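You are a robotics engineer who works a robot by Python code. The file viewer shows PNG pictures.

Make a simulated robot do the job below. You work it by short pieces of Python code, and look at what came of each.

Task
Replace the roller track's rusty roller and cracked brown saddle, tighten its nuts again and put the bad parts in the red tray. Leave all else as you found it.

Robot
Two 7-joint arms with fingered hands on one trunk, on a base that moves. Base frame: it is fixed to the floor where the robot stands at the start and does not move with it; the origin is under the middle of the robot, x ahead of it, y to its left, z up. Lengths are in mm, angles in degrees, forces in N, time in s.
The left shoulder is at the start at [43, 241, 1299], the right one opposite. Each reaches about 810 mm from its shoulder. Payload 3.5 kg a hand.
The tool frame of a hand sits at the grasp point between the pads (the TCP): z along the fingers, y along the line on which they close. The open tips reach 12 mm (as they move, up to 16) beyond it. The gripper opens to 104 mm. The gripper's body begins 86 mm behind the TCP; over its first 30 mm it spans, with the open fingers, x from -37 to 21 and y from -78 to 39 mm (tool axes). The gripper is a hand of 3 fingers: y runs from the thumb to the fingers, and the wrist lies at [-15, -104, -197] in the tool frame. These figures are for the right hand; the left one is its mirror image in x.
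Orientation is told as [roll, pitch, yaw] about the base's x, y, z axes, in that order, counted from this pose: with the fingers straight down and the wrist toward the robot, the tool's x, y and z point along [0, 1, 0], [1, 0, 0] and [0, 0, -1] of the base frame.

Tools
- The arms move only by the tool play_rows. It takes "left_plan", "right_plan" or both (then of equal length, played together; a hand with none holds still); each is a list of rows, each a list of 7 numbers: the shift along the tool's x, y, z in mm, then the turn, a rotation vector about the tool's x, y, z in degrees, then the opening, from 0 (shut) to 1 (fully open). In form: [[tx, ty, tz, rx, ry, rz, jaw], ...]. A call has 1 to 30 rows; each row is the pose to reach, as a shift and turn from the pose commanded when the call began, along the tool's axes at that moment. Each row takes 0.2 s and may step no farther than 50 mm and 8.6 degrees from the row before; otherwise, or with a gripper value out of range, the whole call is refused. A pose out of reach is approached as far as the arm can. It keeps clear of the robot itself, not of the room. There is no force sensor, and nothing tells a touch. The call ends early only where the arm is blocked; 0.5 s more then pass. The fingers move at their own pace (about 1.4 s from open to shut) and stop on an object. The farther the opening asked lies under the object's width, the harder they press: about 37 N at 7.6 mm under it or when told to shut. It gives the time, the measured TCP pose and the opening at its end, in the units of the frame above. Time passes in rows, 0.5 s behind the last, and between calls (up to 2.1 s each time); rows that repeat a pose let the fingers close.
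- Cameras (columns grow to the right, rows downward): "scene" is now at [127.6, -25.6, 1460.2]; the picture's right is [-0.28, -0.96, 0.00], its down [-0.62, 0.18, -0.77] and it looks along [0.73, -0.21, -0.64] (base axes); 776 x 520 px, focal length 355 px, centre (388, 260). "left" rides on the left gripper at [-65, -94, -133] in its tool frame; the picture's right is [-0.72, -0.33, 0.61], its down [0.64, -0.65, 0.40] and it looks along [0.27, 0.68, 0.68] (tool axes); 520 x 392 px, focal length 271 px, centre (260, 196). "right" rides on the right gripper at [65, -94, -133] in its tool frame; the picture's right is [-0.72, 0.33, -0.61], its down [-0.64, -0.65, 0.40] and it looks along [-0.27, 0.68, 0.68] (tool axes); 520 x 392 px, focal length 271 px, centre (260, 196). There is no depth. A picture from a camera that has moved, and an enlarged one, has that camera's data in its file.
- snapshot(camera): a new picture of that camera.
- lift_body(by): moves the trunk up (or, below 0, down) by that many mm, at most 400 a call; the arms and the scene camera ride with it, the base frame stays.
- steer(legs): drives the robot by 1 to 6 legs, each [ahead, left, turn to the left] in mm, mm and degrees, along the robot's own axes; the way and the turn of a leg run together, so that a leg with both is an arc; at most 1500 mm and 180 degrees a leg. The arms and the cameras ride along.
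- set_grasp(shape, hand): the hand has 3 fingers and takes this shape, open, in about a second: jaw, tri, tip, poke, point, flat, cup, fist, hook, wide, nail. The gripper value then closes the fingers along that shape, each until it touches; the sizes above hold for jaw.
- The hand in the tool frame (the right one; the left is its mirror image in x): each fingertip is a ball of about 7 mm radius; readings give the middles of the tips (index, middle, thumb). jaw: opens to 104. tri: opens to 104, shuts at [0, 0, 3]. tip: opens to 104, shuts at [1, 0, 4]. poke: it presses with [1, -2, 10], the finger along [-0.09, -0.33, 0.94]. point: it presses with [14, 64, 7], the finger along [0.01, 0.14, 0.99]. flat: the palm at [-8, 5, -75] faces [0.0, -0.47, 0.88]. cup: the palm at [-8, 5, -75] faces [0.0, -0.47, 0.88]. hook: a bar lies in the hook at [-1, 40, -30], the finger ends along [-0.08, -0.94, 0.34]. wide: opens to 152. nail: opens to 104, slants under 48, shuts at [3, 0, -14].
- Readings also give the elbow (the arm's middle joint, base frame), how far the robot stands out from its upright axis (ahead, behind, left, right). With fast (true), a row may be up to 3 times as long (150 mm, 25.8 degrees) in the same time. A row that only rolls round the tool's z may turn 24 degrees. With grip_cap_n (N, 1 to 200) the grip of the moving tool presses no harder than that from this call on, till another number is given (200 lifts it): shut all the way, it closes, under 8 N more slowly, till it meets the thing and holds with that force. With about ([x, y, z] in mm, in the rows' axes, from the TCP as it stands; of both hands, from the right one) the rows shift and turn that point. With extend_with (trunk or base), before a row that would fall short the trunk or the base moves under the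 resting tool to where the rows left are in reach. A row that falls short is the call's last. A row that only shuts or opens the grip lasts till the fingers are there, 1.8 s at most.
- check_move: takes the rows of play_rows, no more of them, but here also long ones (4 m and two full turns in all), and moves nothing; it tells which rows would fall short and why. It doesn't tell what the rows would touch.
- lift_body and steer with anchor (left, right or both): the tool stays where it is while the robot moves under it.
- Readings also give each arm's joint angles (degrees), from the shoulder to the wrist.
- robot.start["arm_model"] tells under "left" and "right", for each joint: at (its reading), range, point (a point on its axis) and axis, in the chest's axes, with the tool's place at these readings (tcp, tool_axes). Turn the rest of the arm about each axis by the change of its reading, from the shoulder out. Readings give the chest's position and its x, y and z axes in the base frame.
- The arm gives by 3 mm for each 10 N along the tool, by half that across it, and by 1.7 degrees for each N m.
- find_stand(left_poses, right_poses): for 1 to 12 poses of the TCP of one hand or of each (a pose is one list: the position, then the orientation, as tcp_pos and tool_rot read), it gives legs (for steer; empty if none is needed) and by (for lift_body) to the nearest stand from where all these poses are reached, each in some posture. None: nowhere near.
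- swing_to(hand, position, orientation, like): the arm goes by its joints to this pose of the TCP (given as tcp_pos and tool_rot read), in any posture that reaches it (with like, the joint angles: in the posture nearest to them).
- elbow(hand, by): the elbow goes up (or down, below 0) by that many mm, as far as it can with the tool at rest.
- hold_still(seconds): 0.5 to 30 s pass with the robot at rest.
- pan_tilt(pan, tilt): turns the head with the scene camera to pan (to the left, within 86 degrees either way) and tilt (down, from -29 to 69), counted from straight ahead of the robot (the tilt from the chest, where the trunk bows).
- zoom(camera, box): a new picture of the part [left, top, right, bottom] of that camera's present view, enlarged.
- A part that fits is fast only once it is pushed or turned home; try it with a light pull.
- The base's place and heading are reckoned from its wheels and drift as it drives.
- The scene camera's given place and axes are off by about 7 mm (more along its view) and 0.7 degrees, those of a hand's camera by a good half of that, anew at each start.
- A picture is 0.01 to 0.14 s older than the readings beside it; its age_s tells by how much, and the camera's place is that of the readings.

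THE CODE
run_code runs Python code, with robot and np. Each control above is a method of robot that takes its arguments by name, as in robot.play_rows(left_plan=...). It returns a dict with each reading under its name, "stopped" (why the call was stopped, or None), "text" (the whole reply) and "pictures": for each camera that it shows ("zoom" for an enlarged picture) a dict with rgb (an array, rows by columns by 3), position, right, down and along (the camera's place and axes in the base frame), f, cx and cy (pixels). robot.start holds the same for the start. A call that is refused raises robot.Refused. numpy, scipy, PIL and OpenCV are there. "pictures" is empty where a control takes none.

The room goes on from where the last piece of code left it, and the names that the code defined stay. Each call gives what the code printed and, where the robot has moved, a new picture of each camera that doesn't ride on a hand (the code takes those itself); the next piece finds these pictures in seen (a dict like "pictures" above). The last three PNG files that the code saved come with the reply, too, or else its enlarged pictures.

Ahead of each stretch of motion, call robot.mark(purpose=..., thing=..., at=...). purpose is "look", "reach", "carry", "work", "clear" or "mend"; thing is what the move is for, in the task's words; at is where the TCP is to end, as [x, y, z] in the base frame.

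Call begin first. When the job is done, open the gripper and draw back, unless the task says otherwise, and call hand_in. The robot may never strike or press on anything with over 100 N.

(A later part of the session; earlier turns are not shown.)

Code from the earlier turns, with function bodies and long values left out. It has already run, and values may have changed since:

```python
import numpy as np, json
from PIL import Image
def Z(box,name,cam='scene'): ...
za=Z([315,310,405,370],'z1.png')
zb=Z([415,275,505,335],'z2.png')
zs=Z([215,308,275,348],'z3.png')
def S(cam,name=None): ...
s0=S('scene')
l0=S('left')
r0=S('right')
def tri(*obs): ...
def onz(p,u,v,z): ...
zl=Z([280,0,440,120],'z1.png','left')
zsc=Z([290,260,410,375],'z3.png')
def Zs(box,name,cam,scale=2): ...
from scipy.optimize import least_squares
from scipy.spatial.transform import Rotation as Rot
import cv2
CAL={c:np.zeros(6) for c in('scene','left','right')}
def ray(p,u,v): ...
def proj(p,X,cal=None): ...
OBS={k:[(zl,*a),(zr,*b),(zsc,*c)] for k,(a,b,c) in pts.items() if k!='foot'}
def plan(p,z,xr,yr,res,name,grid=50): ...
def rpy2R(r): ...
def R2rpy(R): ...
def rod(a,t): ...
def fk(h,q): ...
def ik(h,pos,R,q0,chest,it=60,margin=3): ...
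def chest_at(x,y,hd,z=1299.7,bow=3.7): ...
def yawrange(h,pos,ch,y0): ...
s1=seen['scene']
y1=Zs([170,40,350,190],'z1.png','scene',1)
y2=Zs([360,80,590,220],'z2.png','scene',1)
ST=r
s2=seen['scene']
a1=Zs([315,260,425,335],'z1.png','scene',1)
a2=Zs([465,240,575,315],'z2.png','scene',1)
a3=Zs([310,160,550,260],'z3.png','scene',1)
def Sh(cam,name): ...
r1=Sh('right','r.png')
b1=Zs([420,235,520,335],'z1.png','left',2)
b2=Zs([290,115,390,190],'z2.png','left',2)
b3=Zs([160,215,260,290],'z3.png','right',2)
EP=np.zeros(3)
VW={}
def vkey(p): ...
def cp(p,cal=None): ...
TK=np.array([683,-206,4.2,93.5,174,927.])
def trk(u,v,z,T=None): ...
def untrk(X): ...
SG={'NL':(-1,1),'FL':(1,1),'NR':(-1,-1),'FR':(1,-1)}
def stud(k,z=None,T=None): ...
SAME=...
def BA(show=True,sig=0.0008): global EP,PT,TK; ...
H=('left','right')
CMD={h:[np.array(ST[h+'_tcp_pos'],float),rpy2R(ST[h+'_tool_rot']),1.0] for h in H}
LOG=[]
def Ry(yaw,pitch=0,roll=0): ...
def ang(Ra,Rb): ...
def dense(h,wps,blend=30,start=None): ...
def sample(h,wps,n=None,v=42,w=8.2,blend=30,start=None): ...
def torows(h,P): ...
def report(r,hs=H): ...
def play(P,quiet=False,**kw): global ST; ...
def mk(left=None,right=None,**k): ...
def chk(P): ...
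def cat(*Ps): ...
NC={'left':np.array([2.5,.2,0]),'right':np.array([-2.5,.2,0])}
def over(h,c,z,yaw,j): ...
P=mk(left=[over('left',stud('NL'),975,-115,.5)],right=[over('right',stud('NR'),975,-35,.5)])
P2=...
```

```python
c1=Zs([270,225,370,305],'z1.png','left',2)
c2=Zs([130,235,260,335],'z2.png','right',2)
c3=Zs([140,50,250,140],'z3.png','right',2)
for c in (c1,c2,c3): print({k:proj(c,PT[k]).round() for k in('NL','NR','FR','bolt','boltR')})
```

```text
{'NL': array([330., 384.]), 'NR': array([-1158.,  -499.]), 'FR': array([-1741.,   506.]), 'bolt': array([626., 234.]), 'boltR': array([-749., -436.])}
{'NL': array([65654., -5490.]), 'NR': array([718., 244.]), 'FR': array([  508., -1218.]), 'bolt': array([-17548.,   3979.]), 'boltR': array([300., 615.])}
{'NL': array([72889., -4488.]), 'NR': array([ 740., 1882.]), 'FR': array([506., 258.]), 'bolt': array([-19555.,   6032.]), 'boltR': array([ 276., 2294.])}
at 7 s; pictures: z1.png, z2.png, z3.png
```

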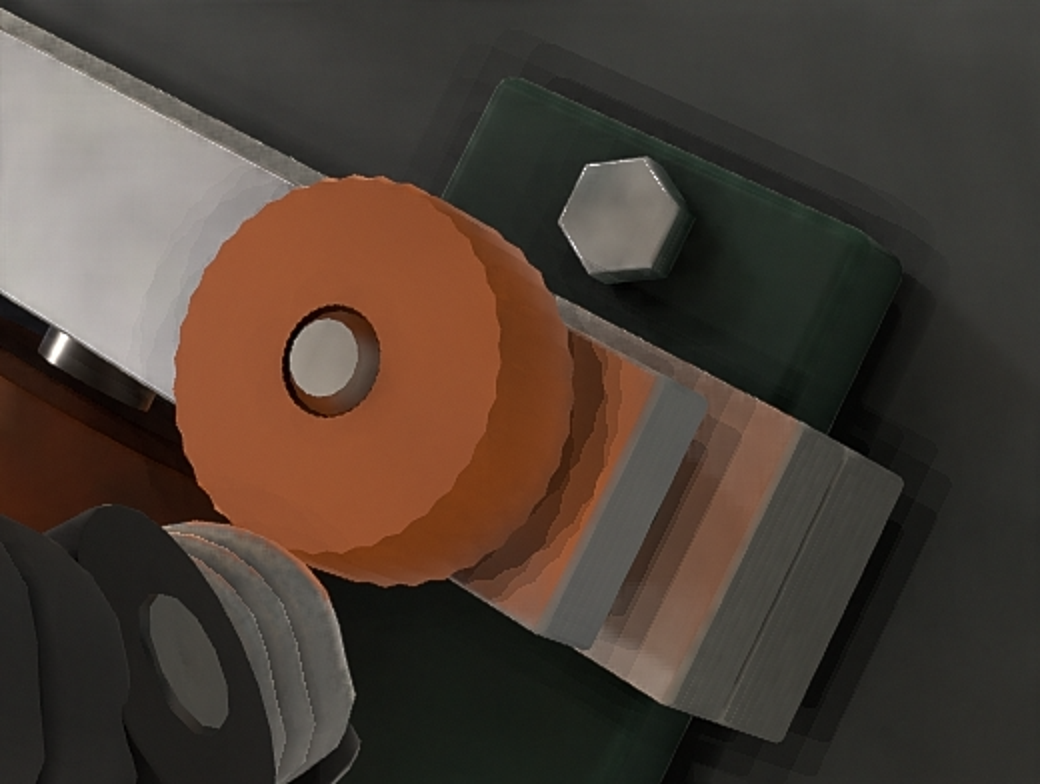

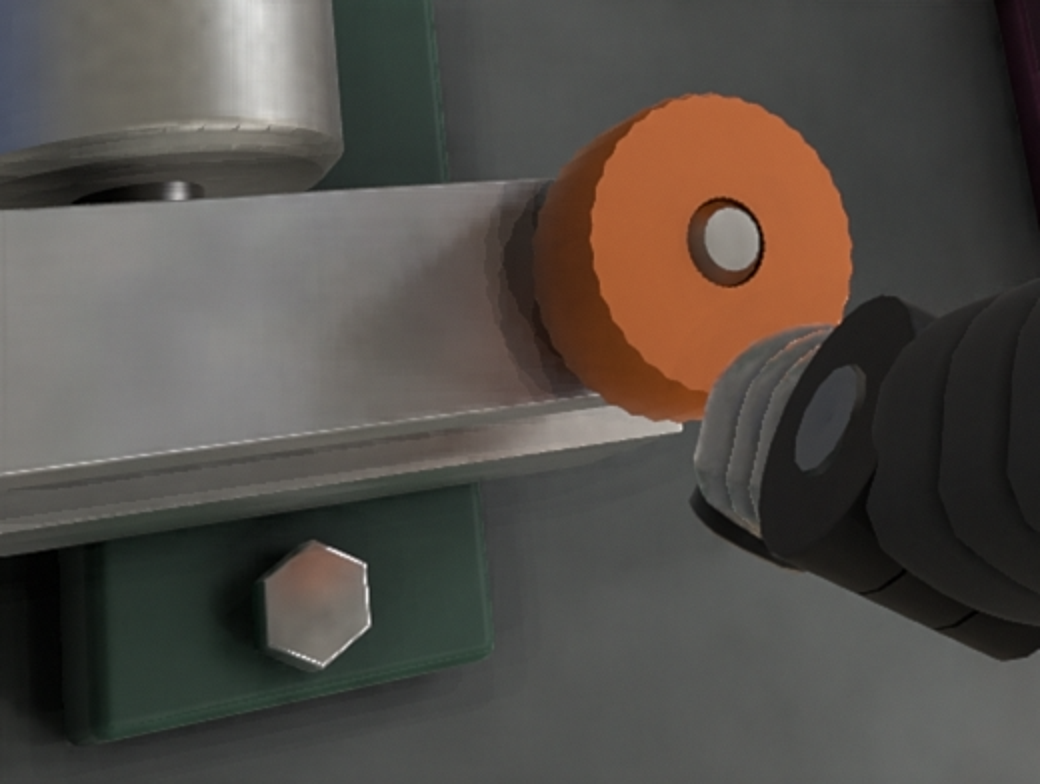

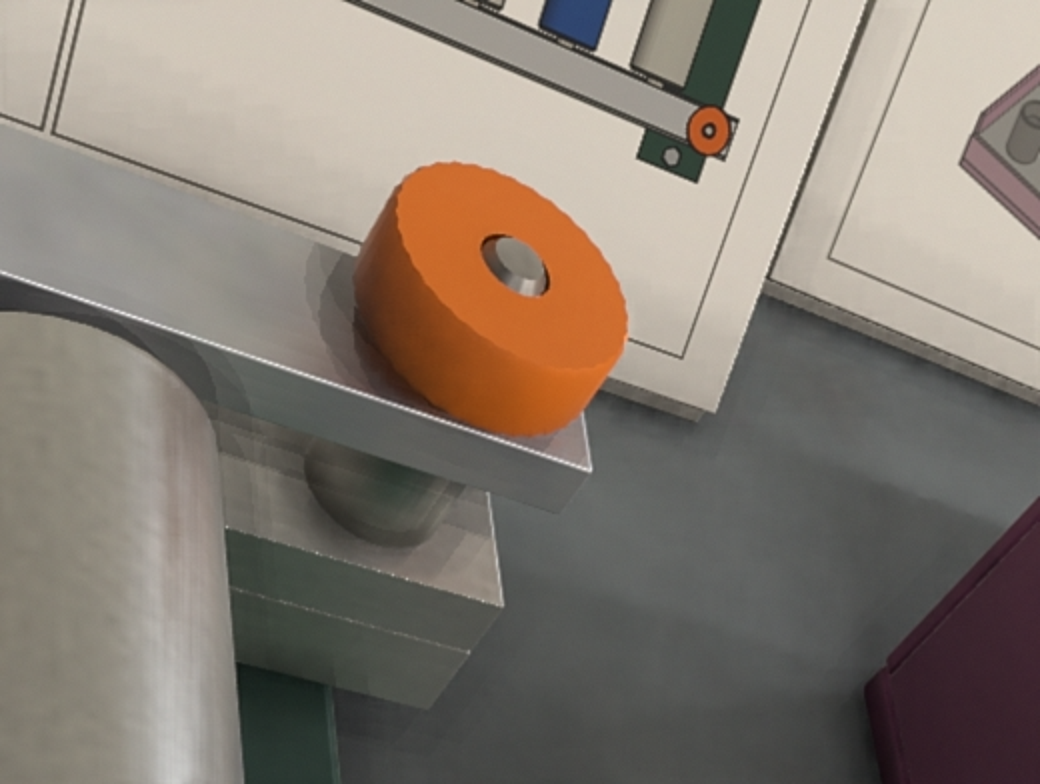

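```python
OBS['NL']+=[(c1,324,357)];OBS['bolt']+=[(c1,621,216)];OBS['railbot']+=[(c1,905,483)];OBS['barNL']+=[(c1,711,401)]
OBS['NR']+=[(c2,733,239)];OBS['boltR']+=[(c2,318,604)]
OBS['FR']+=[(c3,517,259)];OBS['barFRtop']+=[(c3,591,468)];OBS['railFRtop']+=[(c3,503,604)];OBS['railFRbot']+=[(c3,429,709)];OBS['cardBR']+=[(c3,716,411)];OBS['cardn2']+=[(c3,709,131)]
OBS['barNLtop']=[(c1,662,374),(a1,139,314),(b1,598,532)]
SAME+=[('barNLtop','barFRtop')]
BA()
```

```text
{'scene': array([  0.6 ,  -0.64,   0.24,  -4.76,  -4.57, -11.31]), 'left': array([-0.23,  0.07, -0.02,  0.43,  1.84,  0.15]), 'right': array([-0.06, -0.2 , -0.18,  0.35,  2.63, -3.03])} EP [ 1.42 -1.13  0.09] TK [ 682.49 -198.75    4.19   93.03  167.88  928.36] +- [0.87 1.06 0.16 0.46 0.69 2.7 ]
NL [577.4 -38.1 928.4] [-93.  167.9 928.4] [0.3, 0.7, 0.3, 0.9, 0.8, 0.2, 0.7]
FL [763.  -24.5 928.4] [ 93.  167.9 928.4] [0.5, 0.3, 0.3, 0.6, 0.4, 0.5]
bolt [555.7 -57.4 866.5] [-116.1  150.2  866.5] [0.4, 1.3, 0.7, 0.2, 0.8, 0.4]
railbot [563.6 -22.4 863.3] [-105.7  184.6  863.3] [0.5, 1.4, 0.5, 0.2, 0.7, 0.8, 0.4]
sad1 [686.5 143.1 852.1] [ 29.  340.6 852.1] [1.1, 0.7, 1.4, 0.6]
sad2 [699.4 137.2 852.1] [ 41.5 333.8 852.1] [0.3, 0.1, 0.2]
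sad3 [698.9 137.1 876.4] [ 41.  333.8 876.4] [1.2, 0.8, 0.1]
boltR [ 577.5 -356.3  866.4] [-116.2 -149.5  866.4] [0.8, 0.3, 0.7, 0.4, 0.2]
pk4L [ 585.4 -254.3  886.7] [-100.9  -48.3  886.7] [0.4, 0.6, 0.2]
pk5R [ 592.  -343.6  886.7] [-100.8 -137.9  886.7] [0.3, 0.2, 0.5]
cardnut [ 909.6 -201.4  963.3] [226.3 -19.2 963.3] [3.0, 3.0, 0.4]
barNL [565.4 -22.4 903.1] [-103.9  184.5  903.1] [1.9, 1.2, 0.8, 0.2, 0.5, 0.7]
barFL [751.5  -8.8 903.3] [ 82.7 184.4 903.3] [4.0, 0.9, 0.7, 0.9, 1.3]
NR [ 602.  -373.   928.4] [ -93.  -167.9  928.4] [0.3, 0.4, 0.2]
FR [ 787.5 -359.4  928.4] [  93.  -167.9  928.4] [0.4, 0.2, 0.3]
railFLbot [748.8  -9.  863.2] [ 80.  184.4 863.2] [0.7, 0.2, 0.2, 0.8, 0.6]
railFRbot [ 775.7 -377.4  863.3] [  79.9 -185.   863.3] [3.0, 0.4, 3.7, 0.7]
railFRtop [ 775.7 -376.9  886.7] [  79.9 -184.5  886.7] [0.6, 0.3, 0.2]
barFRtop [ 777.8 -376.7  911.9] [  82.  -184.4  911.9] [4.0, 0.4, 0.1]
cardBR [ 863.9 -433.9  856.2] [ 163.7 -247.8  856.2] [1.8, 0.2, 0.3]
cardn2 [ 883.2 -414.7  890.4] [ 184.4 -230.   890.4] [0.5, 0.1, 0.3]
barNLtop [565.3 -22.4 911.9] [-104.   184.5  911.9] [0.1, 0.4, 0.0]
at 7 s; pictures: none, as the robot has not moved
```

```python
def tool(h,r=None):
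    r=r or ST;return np.array(r[h+'_tcp_pos'],float),rpy2R(r[h+'_tool_rot'])
def tipsov(h,box,name):
    p=Zs(box,name,h,2);im=p['rgb'].copy();t,R=tool(h)
    for f in ST[h+'_fingertips']:
        X=t+R@f;uv=proj(p,X);rad=7*p['f']/np.linalg.norm(X-cp(p)[0])
        cv2.circle(im,tuple(int(round(a)) for a in uv),int(rad),(0,255,0),1);print(h,uv.round(1),round(rad,1))
    Image.fromarray(im).save(name);return p
t1=tipsov('left',[200,170,320,320],'z1.png');t2=tipsov('right',[200,170,320,320],'z2.png')
```

```text
left [514.3 182. ] 50.9
left [425.9 263. ] 49.5
left [662.7 629.7] 61.5
right [529.9 185.4] 50.2
right [615.8 260.9] 48.7
right [378.7 624.5] 60.6
at 7 s; pictures: z1.png, z2.png
```

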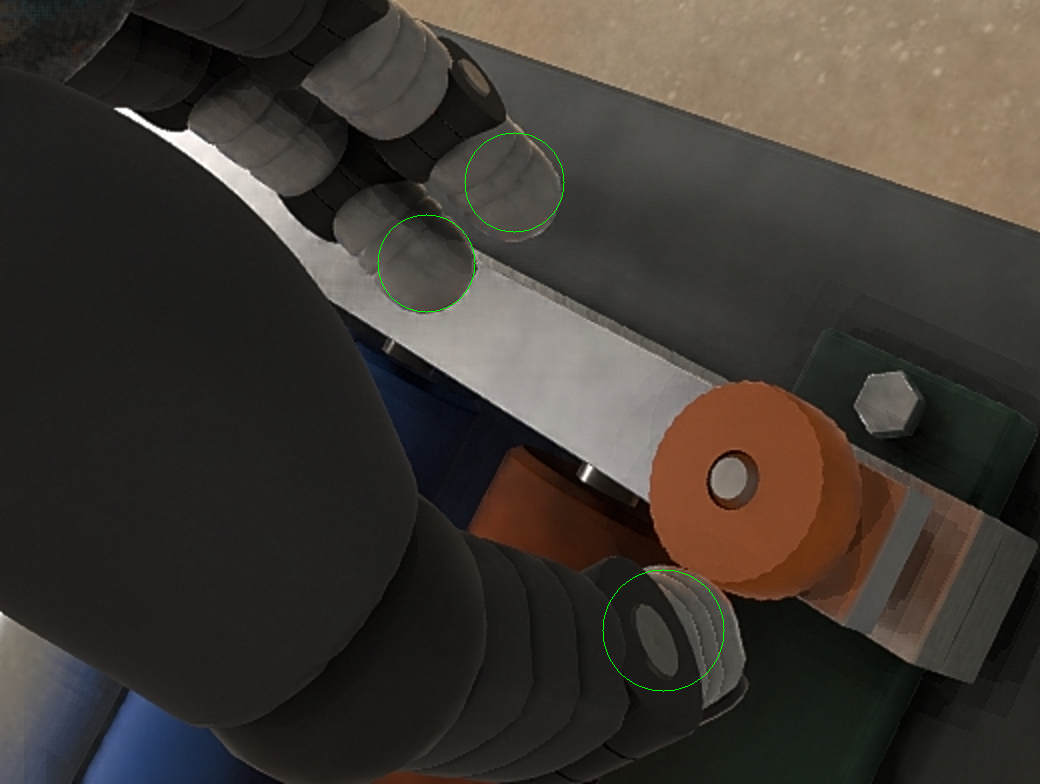

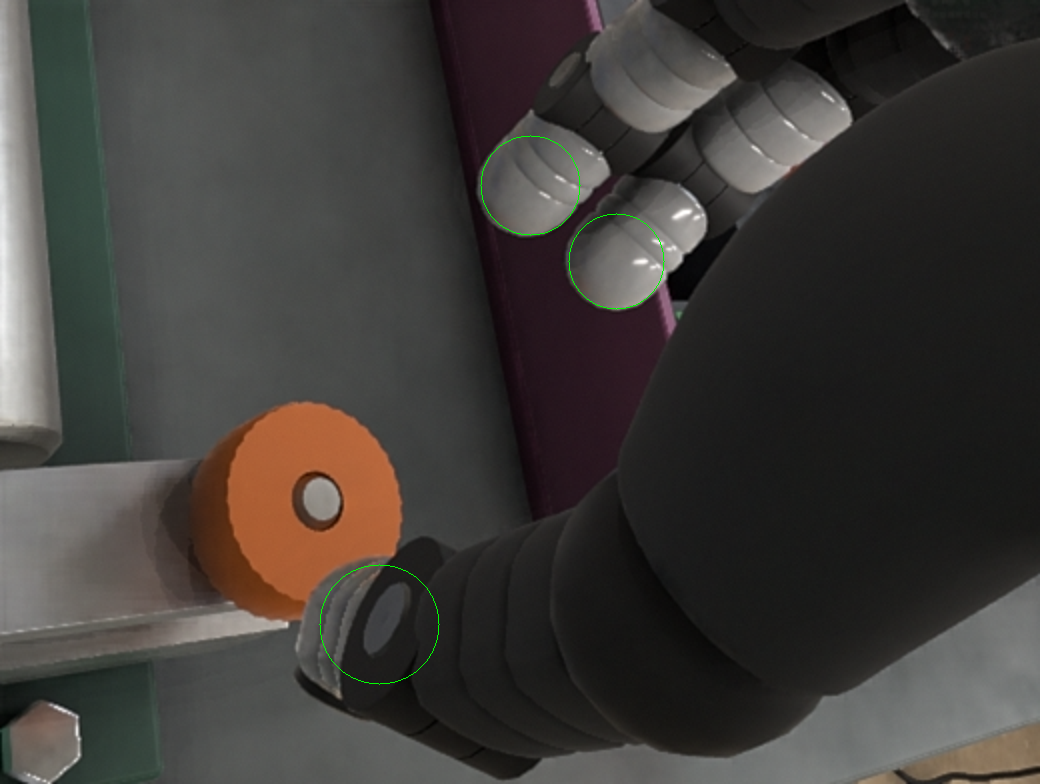

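```python
print([np.linalg.norm(onz(c1,u,v,927)[:2]-stud('NL')[:2]).round(1) for u,v in((175,385),(500,355),(350,176),(330,553))])
def hold(P,n=1,j=None):
    for h in P:
        for _ in range(n):
            a=list(P[h][-1])
            if j is not None:a[2]=j[h] if isinstance(j,dict) else j
            P[h].append(a)
    return P
P=mk(left=[over('left',stud('NL'),925,-115,.47)],right=[over('right',stud('NR'),925,-35,.47)],v=22)
hold(P,1,.2)
play(P)
print(ST['left_fingertips'],ST['right_fingertips'])
gL=Zs([215,190,325,300],'z1.png','left',2);gR=Zs([195,190,305,300],'z2.png','right',2)
print(proj(gL,stud('NL')),proj(gR,stud('NR')))
```

```text
[np.float64(14.7), np.float64(14.0), np.float64(14.7), np.float64(14.3)]
left pos [575.5 -35.  923.1] rot [0.2, 0.0, -115.0] w 24.9 | err [ 0.3  1.9 -1.9] [-0.1 -0.2  0. ] elb [435.6, 235.8, 1055.1] q [29.8, 21.9, -40.6, 105.1, 69.2, -93.4, -62.0]
right pos [ 604.2 -368.9  921.4] rot [0.2, -0.1, -34.9] w 23.5 | err [ 0.9  1.9 -3.6] [ 0.1 -0.2  0.1] elb [294.3, -480.2, 1028.3] q [-0.6, 29.2, -22.1, 133.1, -8.2, -99.9, 62.9]
t 9.8 stopped None chest [267.5, -100.1, 1300.5]
[[-5.3, 18.4, 4.0], [10.5, 19.1, 2.6], [-1.6, -18.2, 2.0]] [[6.0, 17.8, 2.5], [-11.2, 18.0, 2.8], [1.6, -18.2, 1.4]]
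[434.82363183 402.10179444] [628.50744173 379.12059982]
at 10 s; pictures: scene, z1.png, z2.png
```

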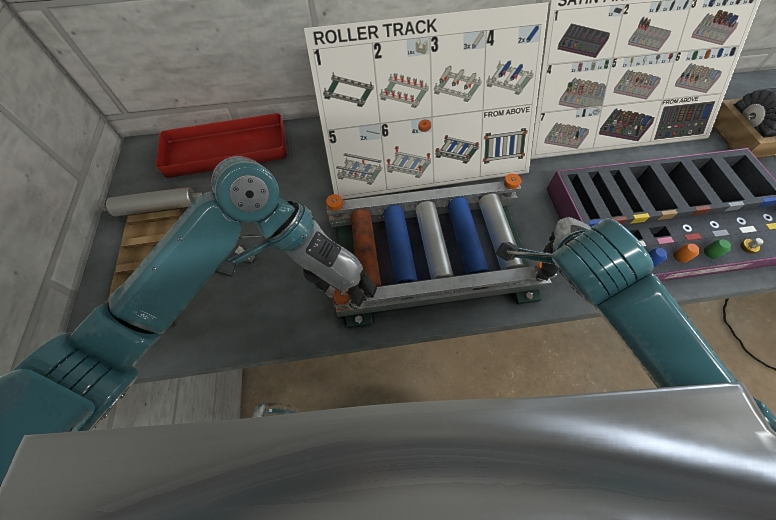

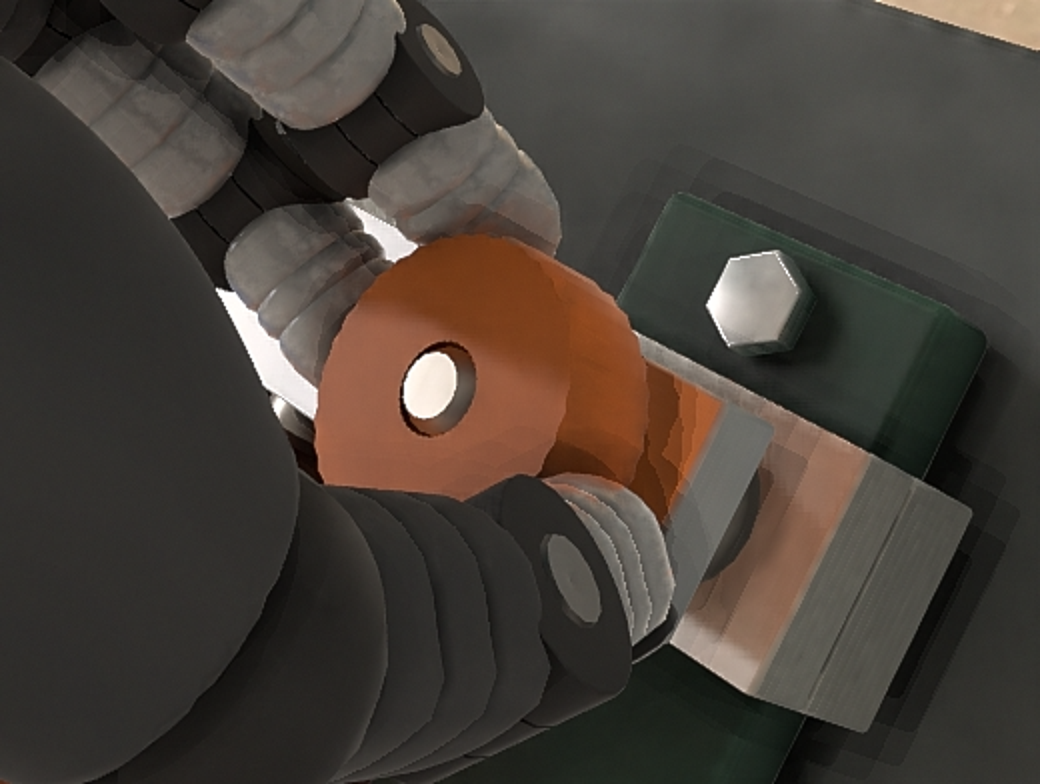

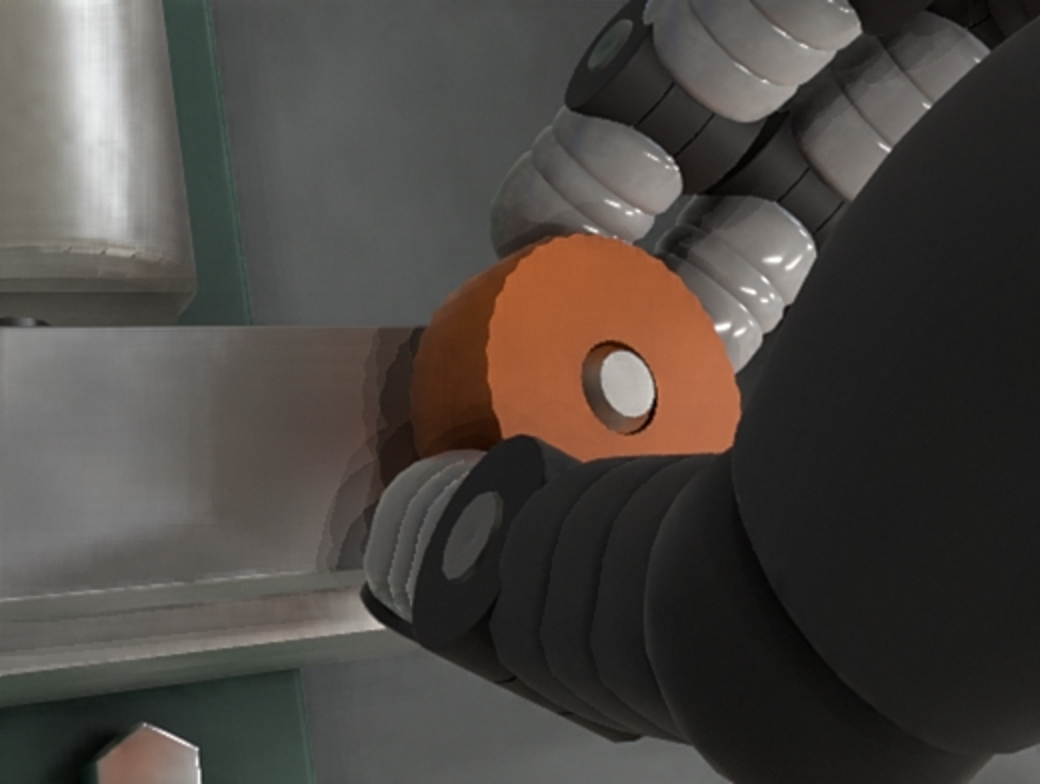

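```python
OBS['NL']+=[(gL,430,385)];OBS['bolt']+=[(gL,756,300)];OBS['railbot']+=[(gL,972,513)];OBS['barNL']+=[(gL,774,424)];OBS['barNLtop']+=[(gL,725,399)]
OBS['NR']+=[(gR,627,384)]
BA(False)
for h,k in(('left','NL'),('right','NR')):
    t,R=tool(h);print(h,stud(k).round(1),(R.T@(stud(k)-t)).round(1))
NC={'left':np.array([3,1.6,0]),'right':np.array([-3,1.6,0])}
OFF={'left':np.array([.1,-.3,-.6]),'right':np.array([.8,-.4,-.8])}   # measured minus my commanded, in free air
def over(h,c,z,yaw,j):
    R=Ry(yaw);p=np.array([c[0],c[1],z])-R@NC[h]-OFF[h];return [p,R,j]
def twist(h,c,z0,z1,y0,y1,j,steps):
    s=np.cumsum(steps)/np.sum(steps)
    return [over(h,c,z0+(z1-z0)*t,y0+(y1-y0)*t,j) for t in s]
robot.mark(purpose='work',thing='unscrew the near nuts',at=[float(x) for x in stud('NL',923)])
P={'left':twist('left',stud('NL'),923,923.5,-115,-55,.2,[1]*8),'right':twist('right',stud('NR'),922.5,923,-35,25,.2,[1]*8)}
play(P)
print(ST['left_fingertips'],ST['right_fingertips'])
g2L=Zs([215,190,325,300],'z1.png','left',2);g2R=Zs([195,190,305,300],'z2.png','right',2)
print(proj(g2L,stud('NL')),proj(g2R,stud('NR')))
```

```text
{'scene': array([  0.58,  -0.65,   0.22,  -4.9 ,  -4.73, -11.25]), 'left': array([-0.21,  0.05, -0.04,  0.48,  2.08, -0.02]), 'right': array([-0.07, -0.24, -0.19,  0.44,  2.33, -3.46])} EP [ 1.74 -1.29  0.09] TK [ 682.11 -198.41    4.21   92.88  167.66  928.98] +- [0.82 0.98 0.16 0.4  0.61 2.5 ]
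left [577.2 -38.  929. ] [ 2.8  2.  -5.9]
right [ 601.8 -372.4  929. ] [-4.2  0.1 -7.6]
left pos [574.2 -38.9 923.3] rot [0.2, -0.2, -54.9] w 22.6 | err [ 0.5 -0.8 -0.8] [-0.  -0.3  0.1] elb [329.6, 225.4, 1012.4] q [7.7, 19.7, -32.7, 127.2, 28.1, -81.5, -10.3]
right pos [ 599.6 -369.6  923.1] rot [-0.2, 0.0, 24.6] w 24.1 | err [ 1.3  0.4 -0.7] [-0.2 -0.1 -0.4] elb [294.3, -601.8, 1145.3] q [-4.7, 61.5, -19.5, 130.1, 36.2, -54.0, 23.6]
t 12.2 stopped None chest [267.4, -100.2, 1301.0]
[[-5.3, 18.4, 4.0], [11.2, 18.1, 4.1], [-1.2, -17.9, 3.1]] [[6.0, 17.8, 2.5], [-10.5, 19.1, 2.7], [-0.1, -17.1, 3.1]]
[441.65858283 378.45858461] [636.02098231 403.7923221 ]
at 12 s; pictures: scene, z1.png, z2.png
```

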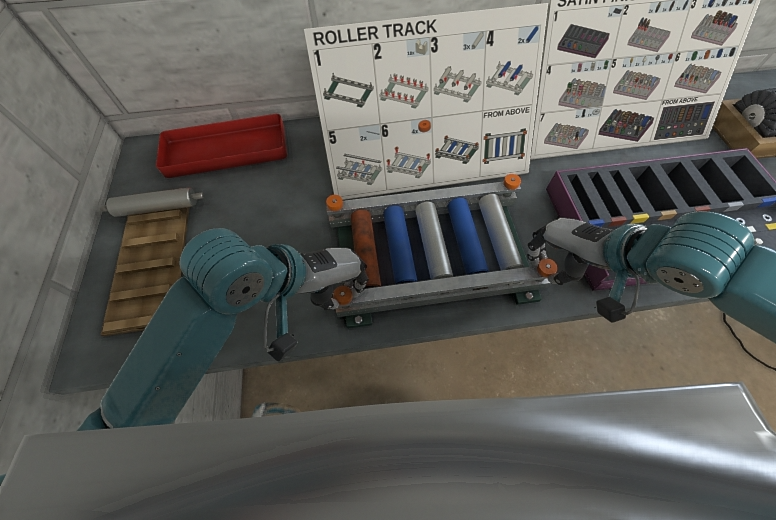

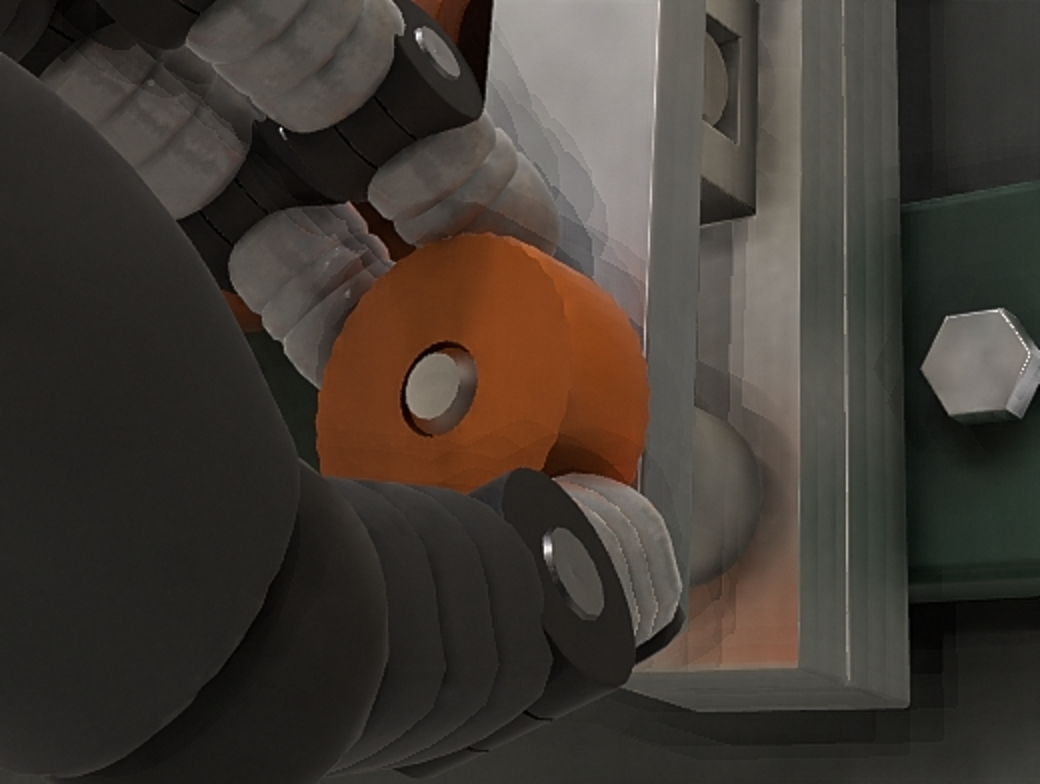

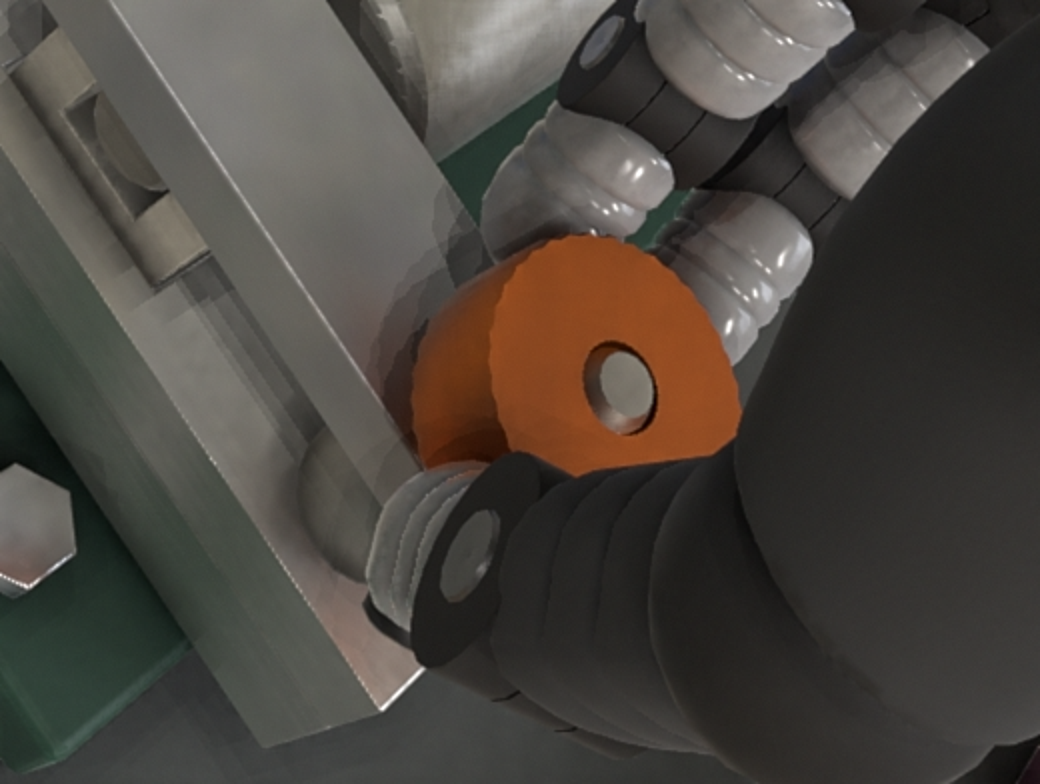

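```python
P={'left':twist('left',stud('NL'),923.5,924,-55,35,.1,[1]*11),'right':twist('right',stud('NR'),923,923.5,25,115,.1,[1]*11)}
play(P)
print(ST['left_fingertips'],ST['right_fingertips'])
g3L=Zs([215,190,325,300],'z1.png','left',2);g3R=Zs([195,190,305,300],'z2.png','right',2)
print(proj(g3L,stud('NL')),proj(g3R,stud('NR')))
def strip(ps,c,name,r=60,k=3):
    Image.fromarray(np.hstack([cv2.resize(p['rgb'][cc[1]-r:cc[1]+r,cc[0]-r:cc[0]+r],None,fx=k,fy=k,interpolation=cv2.INTER_CUBIC) for p,cc in zip(ps,c)])).save(name)
    return np.array(Image.open(name))
A=strip([gL,g2L,g3L],[(438,388)]*3,'z3.png');B=strip([gR,g2R,g3R],[(620,388)]*3,'z3.png');Image.fromarray(np.vstack([A,B])).save('z3.png')
```

```text
left pos [576.5 -39.5 922.9] rot [0.0, -0.4, 35.3] w 16.8 | err [-1.   1.6 -1.7] [ 0.2 -0.3  0.3] elb [325.8, 106.5, 1001.1] q [7.0, -2.2, -50.3, 117.6, -39.6, -112.4, 67.0]
right pos [ 598.1 -374.1  924. ] rot [0.2, -0.3, 114.9] w 18.3 | err [-0.9  0.7 -0.3] [ 0.2  0.3 -0.1] elb [401.0, -575.5, 1142.1] q [32.9, 54.4, -40.6, 97.2, 96.3, -86.7, -87.9]
t 14.9 stopped None chest [268.0, -100.3, 1299.5]
[[-5.5, 15.4, 3.6], [10.9, 16.9, 3.3], [-4.1, -15.1, 2.3]] [[5.5, 15.0, 3.0], [-11.8, 17.5, 2.6], [1.1, -16.8, 2.4]]
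[426.05048453 384.23014845] [618.06950885 397.49479687]
at 15 s; pictures: scene, z1.png, z2.png, z3.png
```

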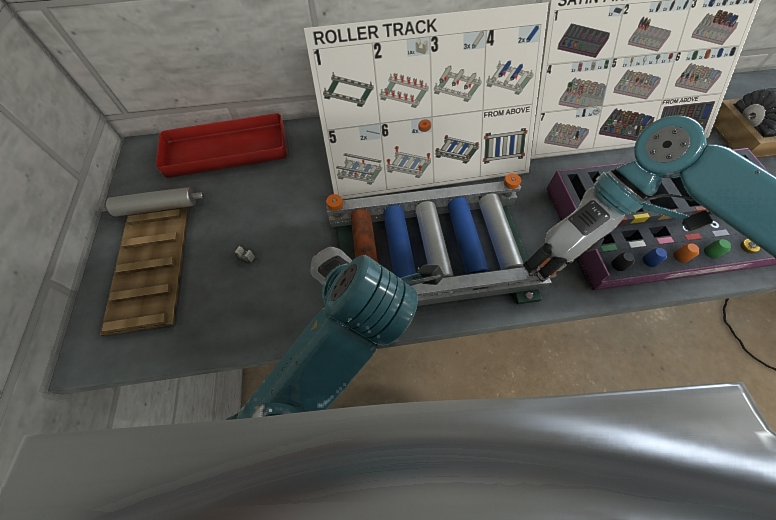

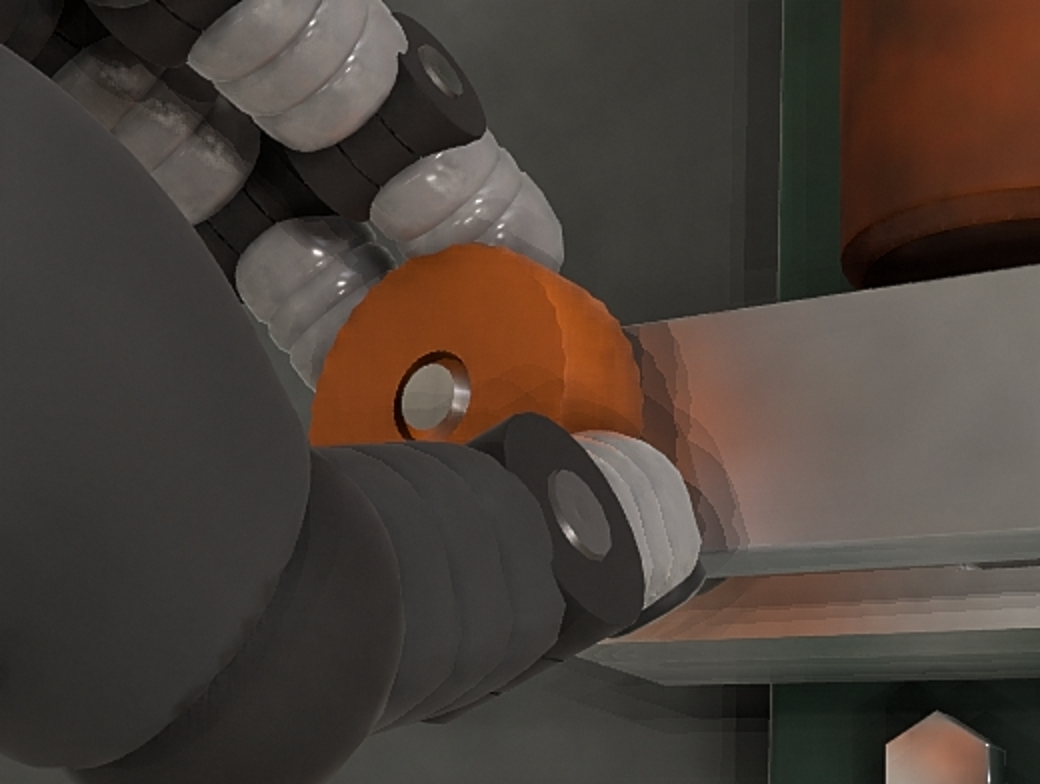

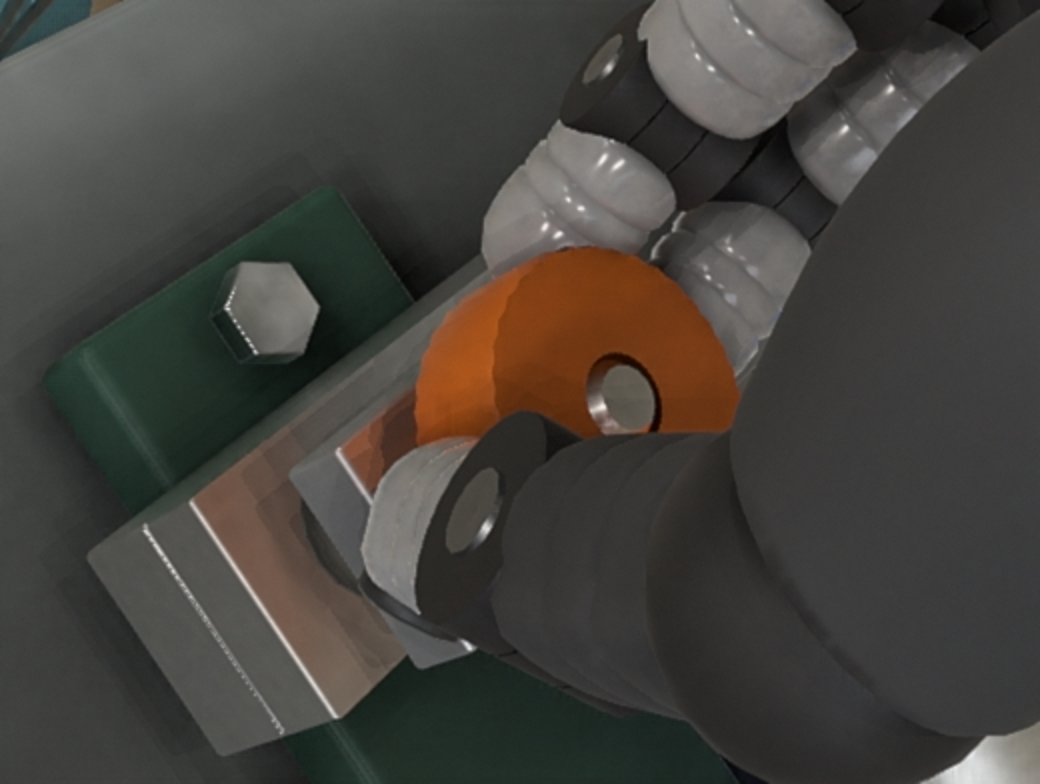

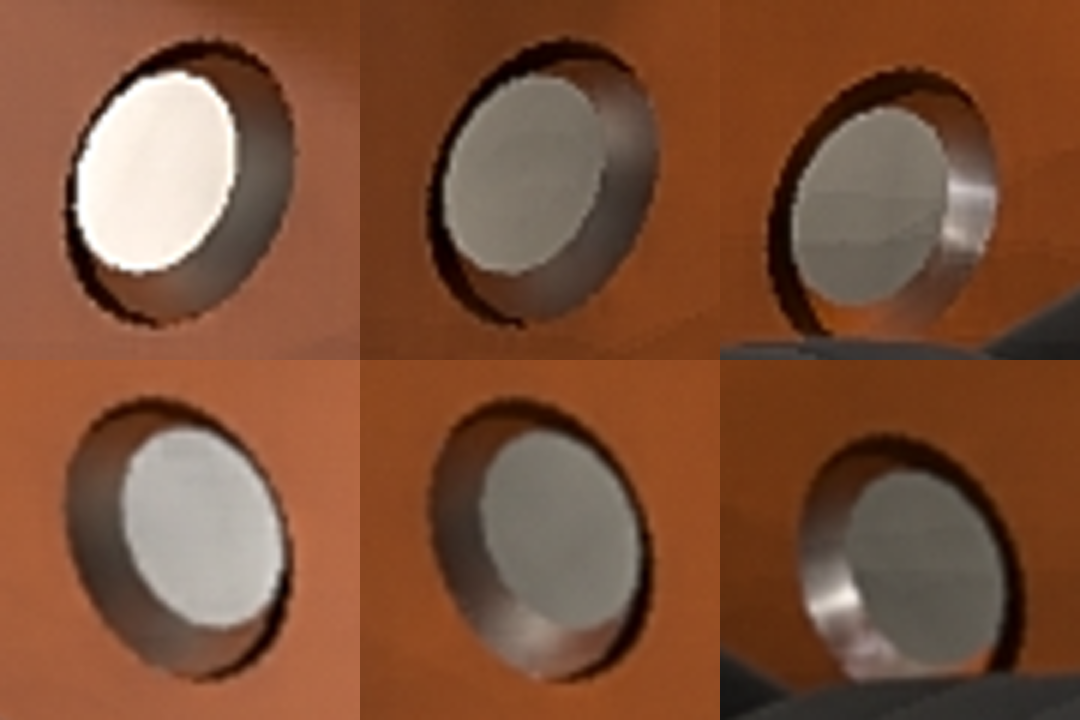

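```python
def prof(total,mx):
    n=int(np.ceil(abs(total)/mx+.9));s=np.ones(n);s[0]=.55;s[-1]=.55;return s
def cycle(K,yr,z0,z1,jg=.2,jo=.42,cur=None,w=20,zb=None):
    "open, swing back to yr[h][0], shut, turn to yr[h][1]"
    P={h:[] for h in K}
    for h in K: P[h].append([CMD[h][0],CMD[h][1],jo])
    yc={h:(cur[h] if cur else yr[h][1]) for h in K}
    sb=prof(max(abs(yc[h]-yr[h][0]) for h in K),23.5);sf=prof(max(abs(yr[h][1]-yr[h][0]) for h in K),w)
    g=lambda a,h:a[h] if isinstance(a,dict) else a
    for h,k in K.items():
        zc=CMD[h][0][2]+OFF[h][2]
        P[h]+=twist(h,stud(k),zc,g(z0,h),yc[h],yr[h][0],jo,sb)
        P[h].append([P[h][-1][0],P[h][-1][1],jg])
        P[h]+=twist(h,stud(k),g(z0,h),g(z1,h),yr[h][0],yr[h][1],jg,sf)
    return P
_torows=torows
def torows(h,P):
    rows=_torows(h,P);prev=np.zeros(3)
    for r in rows:   # keep the rotation vector continuous past 180 degrees
        v=np.array(r[3:6]);n=np.linalg.norm(v)
        if n>90:
            v2=v*(n-360)/n
            if np.linalg.norm(v2-prev)<np.linalg.norm(v-prev): v=v2
        r[3:6]=map(float,v);prev=v
    return rows
KN={'left':'NL','right':'NR'};YN={'left':(-148,30),'right':(-33,145)}
P=cycle(KN,YN,924,926.5,cur={'left':35,'right':115})
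chk(P)
try: play(P)
except robot.Refused as e: print('refused',e)
```

```text
21 rows: every row is in reach
left fingertips at the last pose, as now bent (base frame): [[594.0, -38.0, 922.0], [587.0, -22.0, 922.0], [566.0, -52.0, 924.0]]
right fingertips at the last pose, as now bent (base frame): [[586.0, -370.0, 923.0], [594.0, -355.0, 924.0], [614.0, -385.0, 925.0]]
left pos [579.  -41.1 926.2] rot [-0.4, 0.0, 30.2] w 21.8 | err [ 1.8  0.  -0.9] [-0.3 -0.2  0.2] elb [329.4, 123.8, 1003.4] q [8.5, 1.1, -51.9, 119.9, -35.0, -111.8, 65.9]
right pos [ 598.1 -379.5  924.6] rot [0.8, 0.0, 144.9] w 23.3 | err [-2.5 -4.1 -2.7] [-0.7  0.5 -0.1] elb [446.0, -551.2, 1145.1] q [44.7, 48.0, -51.6, 90.2, 93.9, -102.7, -109.4]
t 21.9 stopped None chest [266.8, -101.5, 1300.4]
at 22 s; pictures: scene
```

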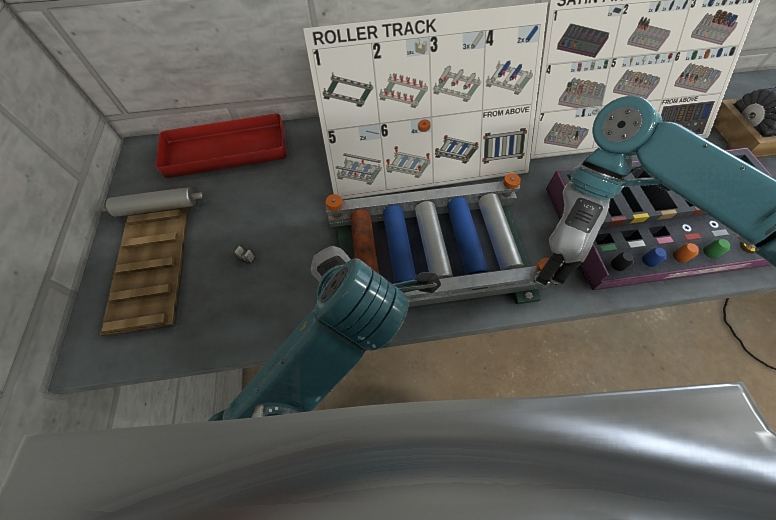

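```python
def nutpics():
    global nL,nR
    nL=Zs([215,190,325,300],'z1.png','left',2);nR=Zs([195,190,305,300],'z2.png','right',2)
    Image.fromarray(np.hstack([nL['rgb'][100:700,200:900],nR['rgb'][100:700,200:900]])).save('n.png')
    import os;os.remove('z1.png');os.remove('z2.png')
nutpics()
print(ST['left_fingertips'],ST['right_fingertips'])
print(proj(nL,stud('NL'))-[200,100],proj(nR,stud('NR'))+[500,-100])
print(ST['text'])
```

```text
[[-6.4, 16.9, 3.4], [11.8, 19.1, 4.2], [-0.4, -16.8, 2.8]] [[6.7, 15.1, 2.7], [-10.7, 19.0, 4.3], [3.8, -14.8, 1.6]]
[227.93978838 288.13302237] [1133.33516843  308.38443736]
clock: 21.9
left_tcp_pos: [579.0, -41.1, 926.2]
left_tool_rot: [-0.4, 0.0, 30.2]
left_width: 21.8
left_shape: jaw
left_fingertips: [[-6.4, 16.9, 3.4], [11.8, 19.1, 4.2], [-0.4, -16.8, 2.8]]
left_joint angles: [8.5, 1.1, -51.9, 119.9, -35.0, -111.8, 65.9]
left_elbow: [329.4, 123.8, 1003.4]
right_tcp_pos: [598.1, -379.5, 924.6]
right_tool_rot: [0.8, 0.0, 144.9]
right_width: 23.3
right_shape: jaw
right_fingertips: [[6.7, 15.1, 2.7], [-10.7, 19.0, 4.3], [3.8, -14.8, 1.6]]
right_joint angles: [44.7, 48.0, -51.6, 90.2, 93.9, -102.7, -109.4]
right_elbow: [446.0, -551.2, 1145.1]
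left joints allow a turn about the tool's z of: [300.0, 0.0]
right joints allow a turn about the tool's z of: [220.0, -100.0]
trunk travel left (down, up): [-394.0, 360.0]
robot x, y, heading: [244.7, -98.5, 0.0]
stands out: [508.0, 240.0, 305.0, 527.0]
chest position: [266.8, -101.5, 1300.4]
chest axes: [[0.998, 0.0006, -0.0638], [-0.0005, 1.0, 0.0009], [0.0638, -0.0009, 0.998]]
head pan, tilt: [-4.1, 62.0]
at 22 s; pictures: n.png
```

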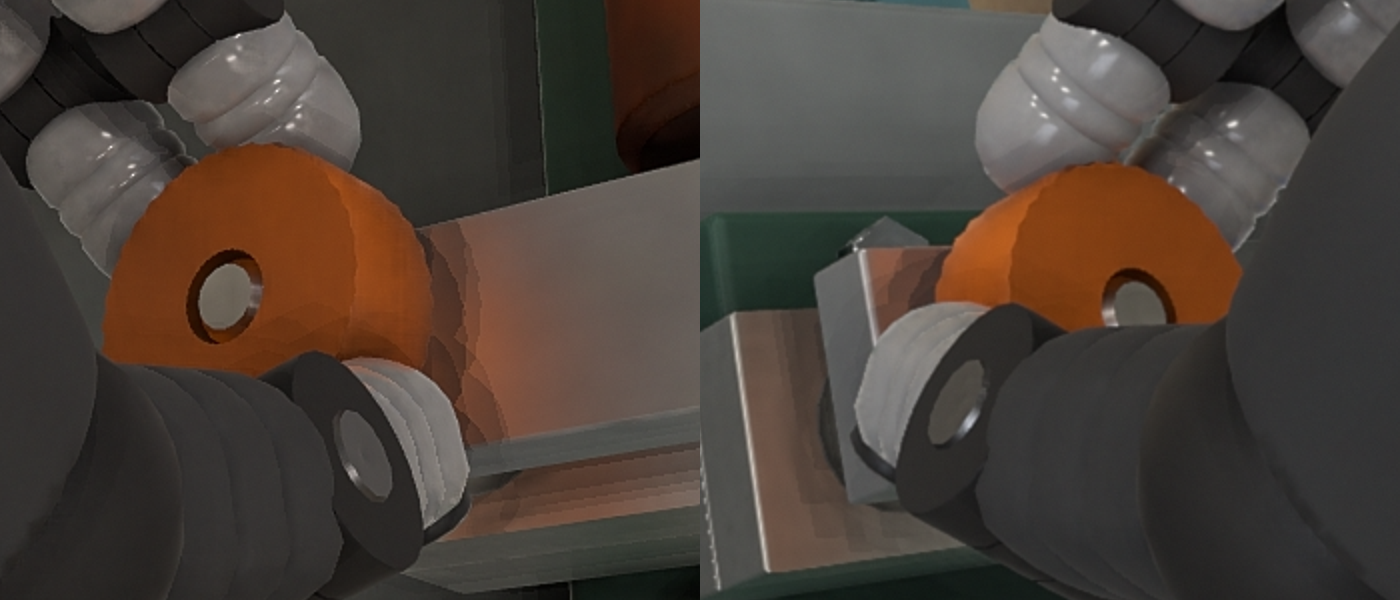

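```python
def cycle(K,yr,z0,z1,jg=.15,jo=.42,cur=None,w=18):
    P={h:[] for h in K}
    for h in K: P[h].append([CMD[h][0],CMD[h][1],jo])
    yc={h:(cur[h] if cur else yr[h][1]) for h in K}
    sb=prof(max(abs(yc[h]-yr[h][0]) for h in K),22);sb=np.append(sb,.15);sf=prof(max(abs(yr[h][1]-yr[h][0]) for h in K),w)
    g=lambda a,h:a[h] if isinstance(a,dict) else a
    for h,k in K.items():
        zc=CMD[h][0][2]+OFF[h][2]
        P[h]+=twist(h,stud(k),zc,g(z0,h),yc[h],yr[h][0],jo,sb)
        P[h].append([P[h][-1][0],P[h][-1][1],jg])
        P[h]+=twist(h,stud(k),g(z0,h),g(z1,h),yr[h][0],yr[h][1],jg,sf)
    return P
play(cycle(KN,YN,924.5,927),grip_cap_n=16)
print(ST['left_fingertips'],ST['right_fingertips'])
nutpics()
```

```text
left pos [579.3 -40.6 925.8] rot [0.3, -0.1, 30.1] w 24.8 | err [ 2.1  0.5 -1.8] [0.3 0.1 0.1] elb [337.7, 124.6, 1001.9] q [10.0, 2.0, -53.1, 119.6, -33.6, -113.1, 67.2]
right pos [ 599.4 -375.8  926.3] rot [-0.1, 0.0, 144.9] w 22.9 | err [-1.2 -0.4 -1.5] [ 0.1 -0.1 -0.1] elb [442.1, -547.6, 1140.9] q [43.6, 47.4, -49.8, 90.3, 93.2, -103.2, -109.8]
t 29.1 stopped None chest [268.0, -101.3, 1301.3]
[[-7.0, 16.6, 3.2], [11.8, 19.1, 4.2], [-0.2, -17.0, 1.3]] [[6.4, 16.3, 3.1], [-11.3, 19.5, 3.5], [1.5, -16.8, 1.6]]
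at 29 s; pictures: scene, n.png
```

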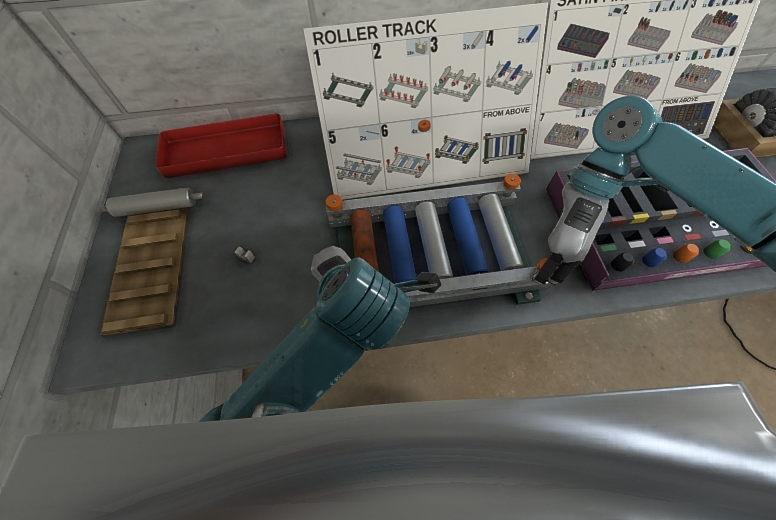

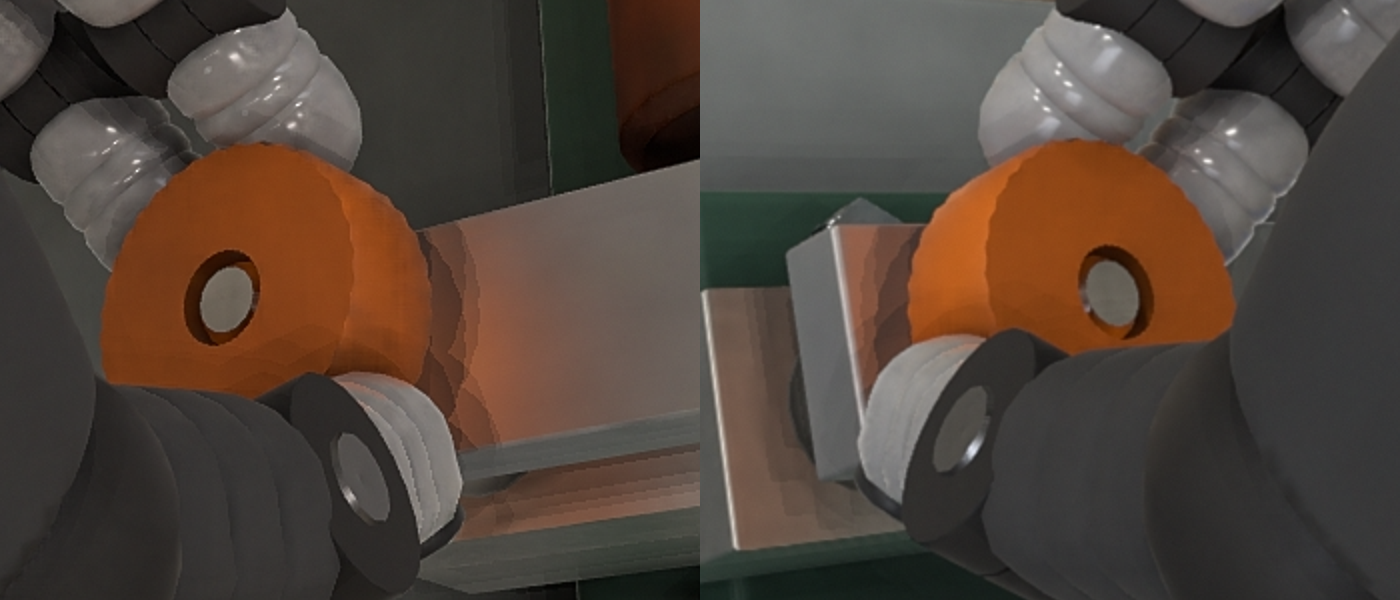

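```python
play(cycle(KN,YN,925,928.5))
nutpics()
```

```text
left pos [579.1 -40.6 926.6] rot [-0.1, -0.1, 30.1] w 22.0 | err [ 1.9  0.5 -2.5] [-0.  -0.1  0.1] elb [342.8, 134.7, 1002.1] q [11.6, 3.4, -54.5, 120.1, -31.5, -114.2, 69.4]
right pos [ 598.5 -375.8  927.9] rot [-0.1, -0.1, 144.8] w 21.0 | err [-2.1 -0.4 -1.4] [ 0.1  0.  -0.2] elb [444.0, -546.7, 1143.0] q [43.1, 47.2, -48.8, 90.6, 93.0, -103.8, -109.4]
t 36.1 stopped None chest [268.0, -101.6, 1301.0]
at 36 s; pictures: scene, n.png
```

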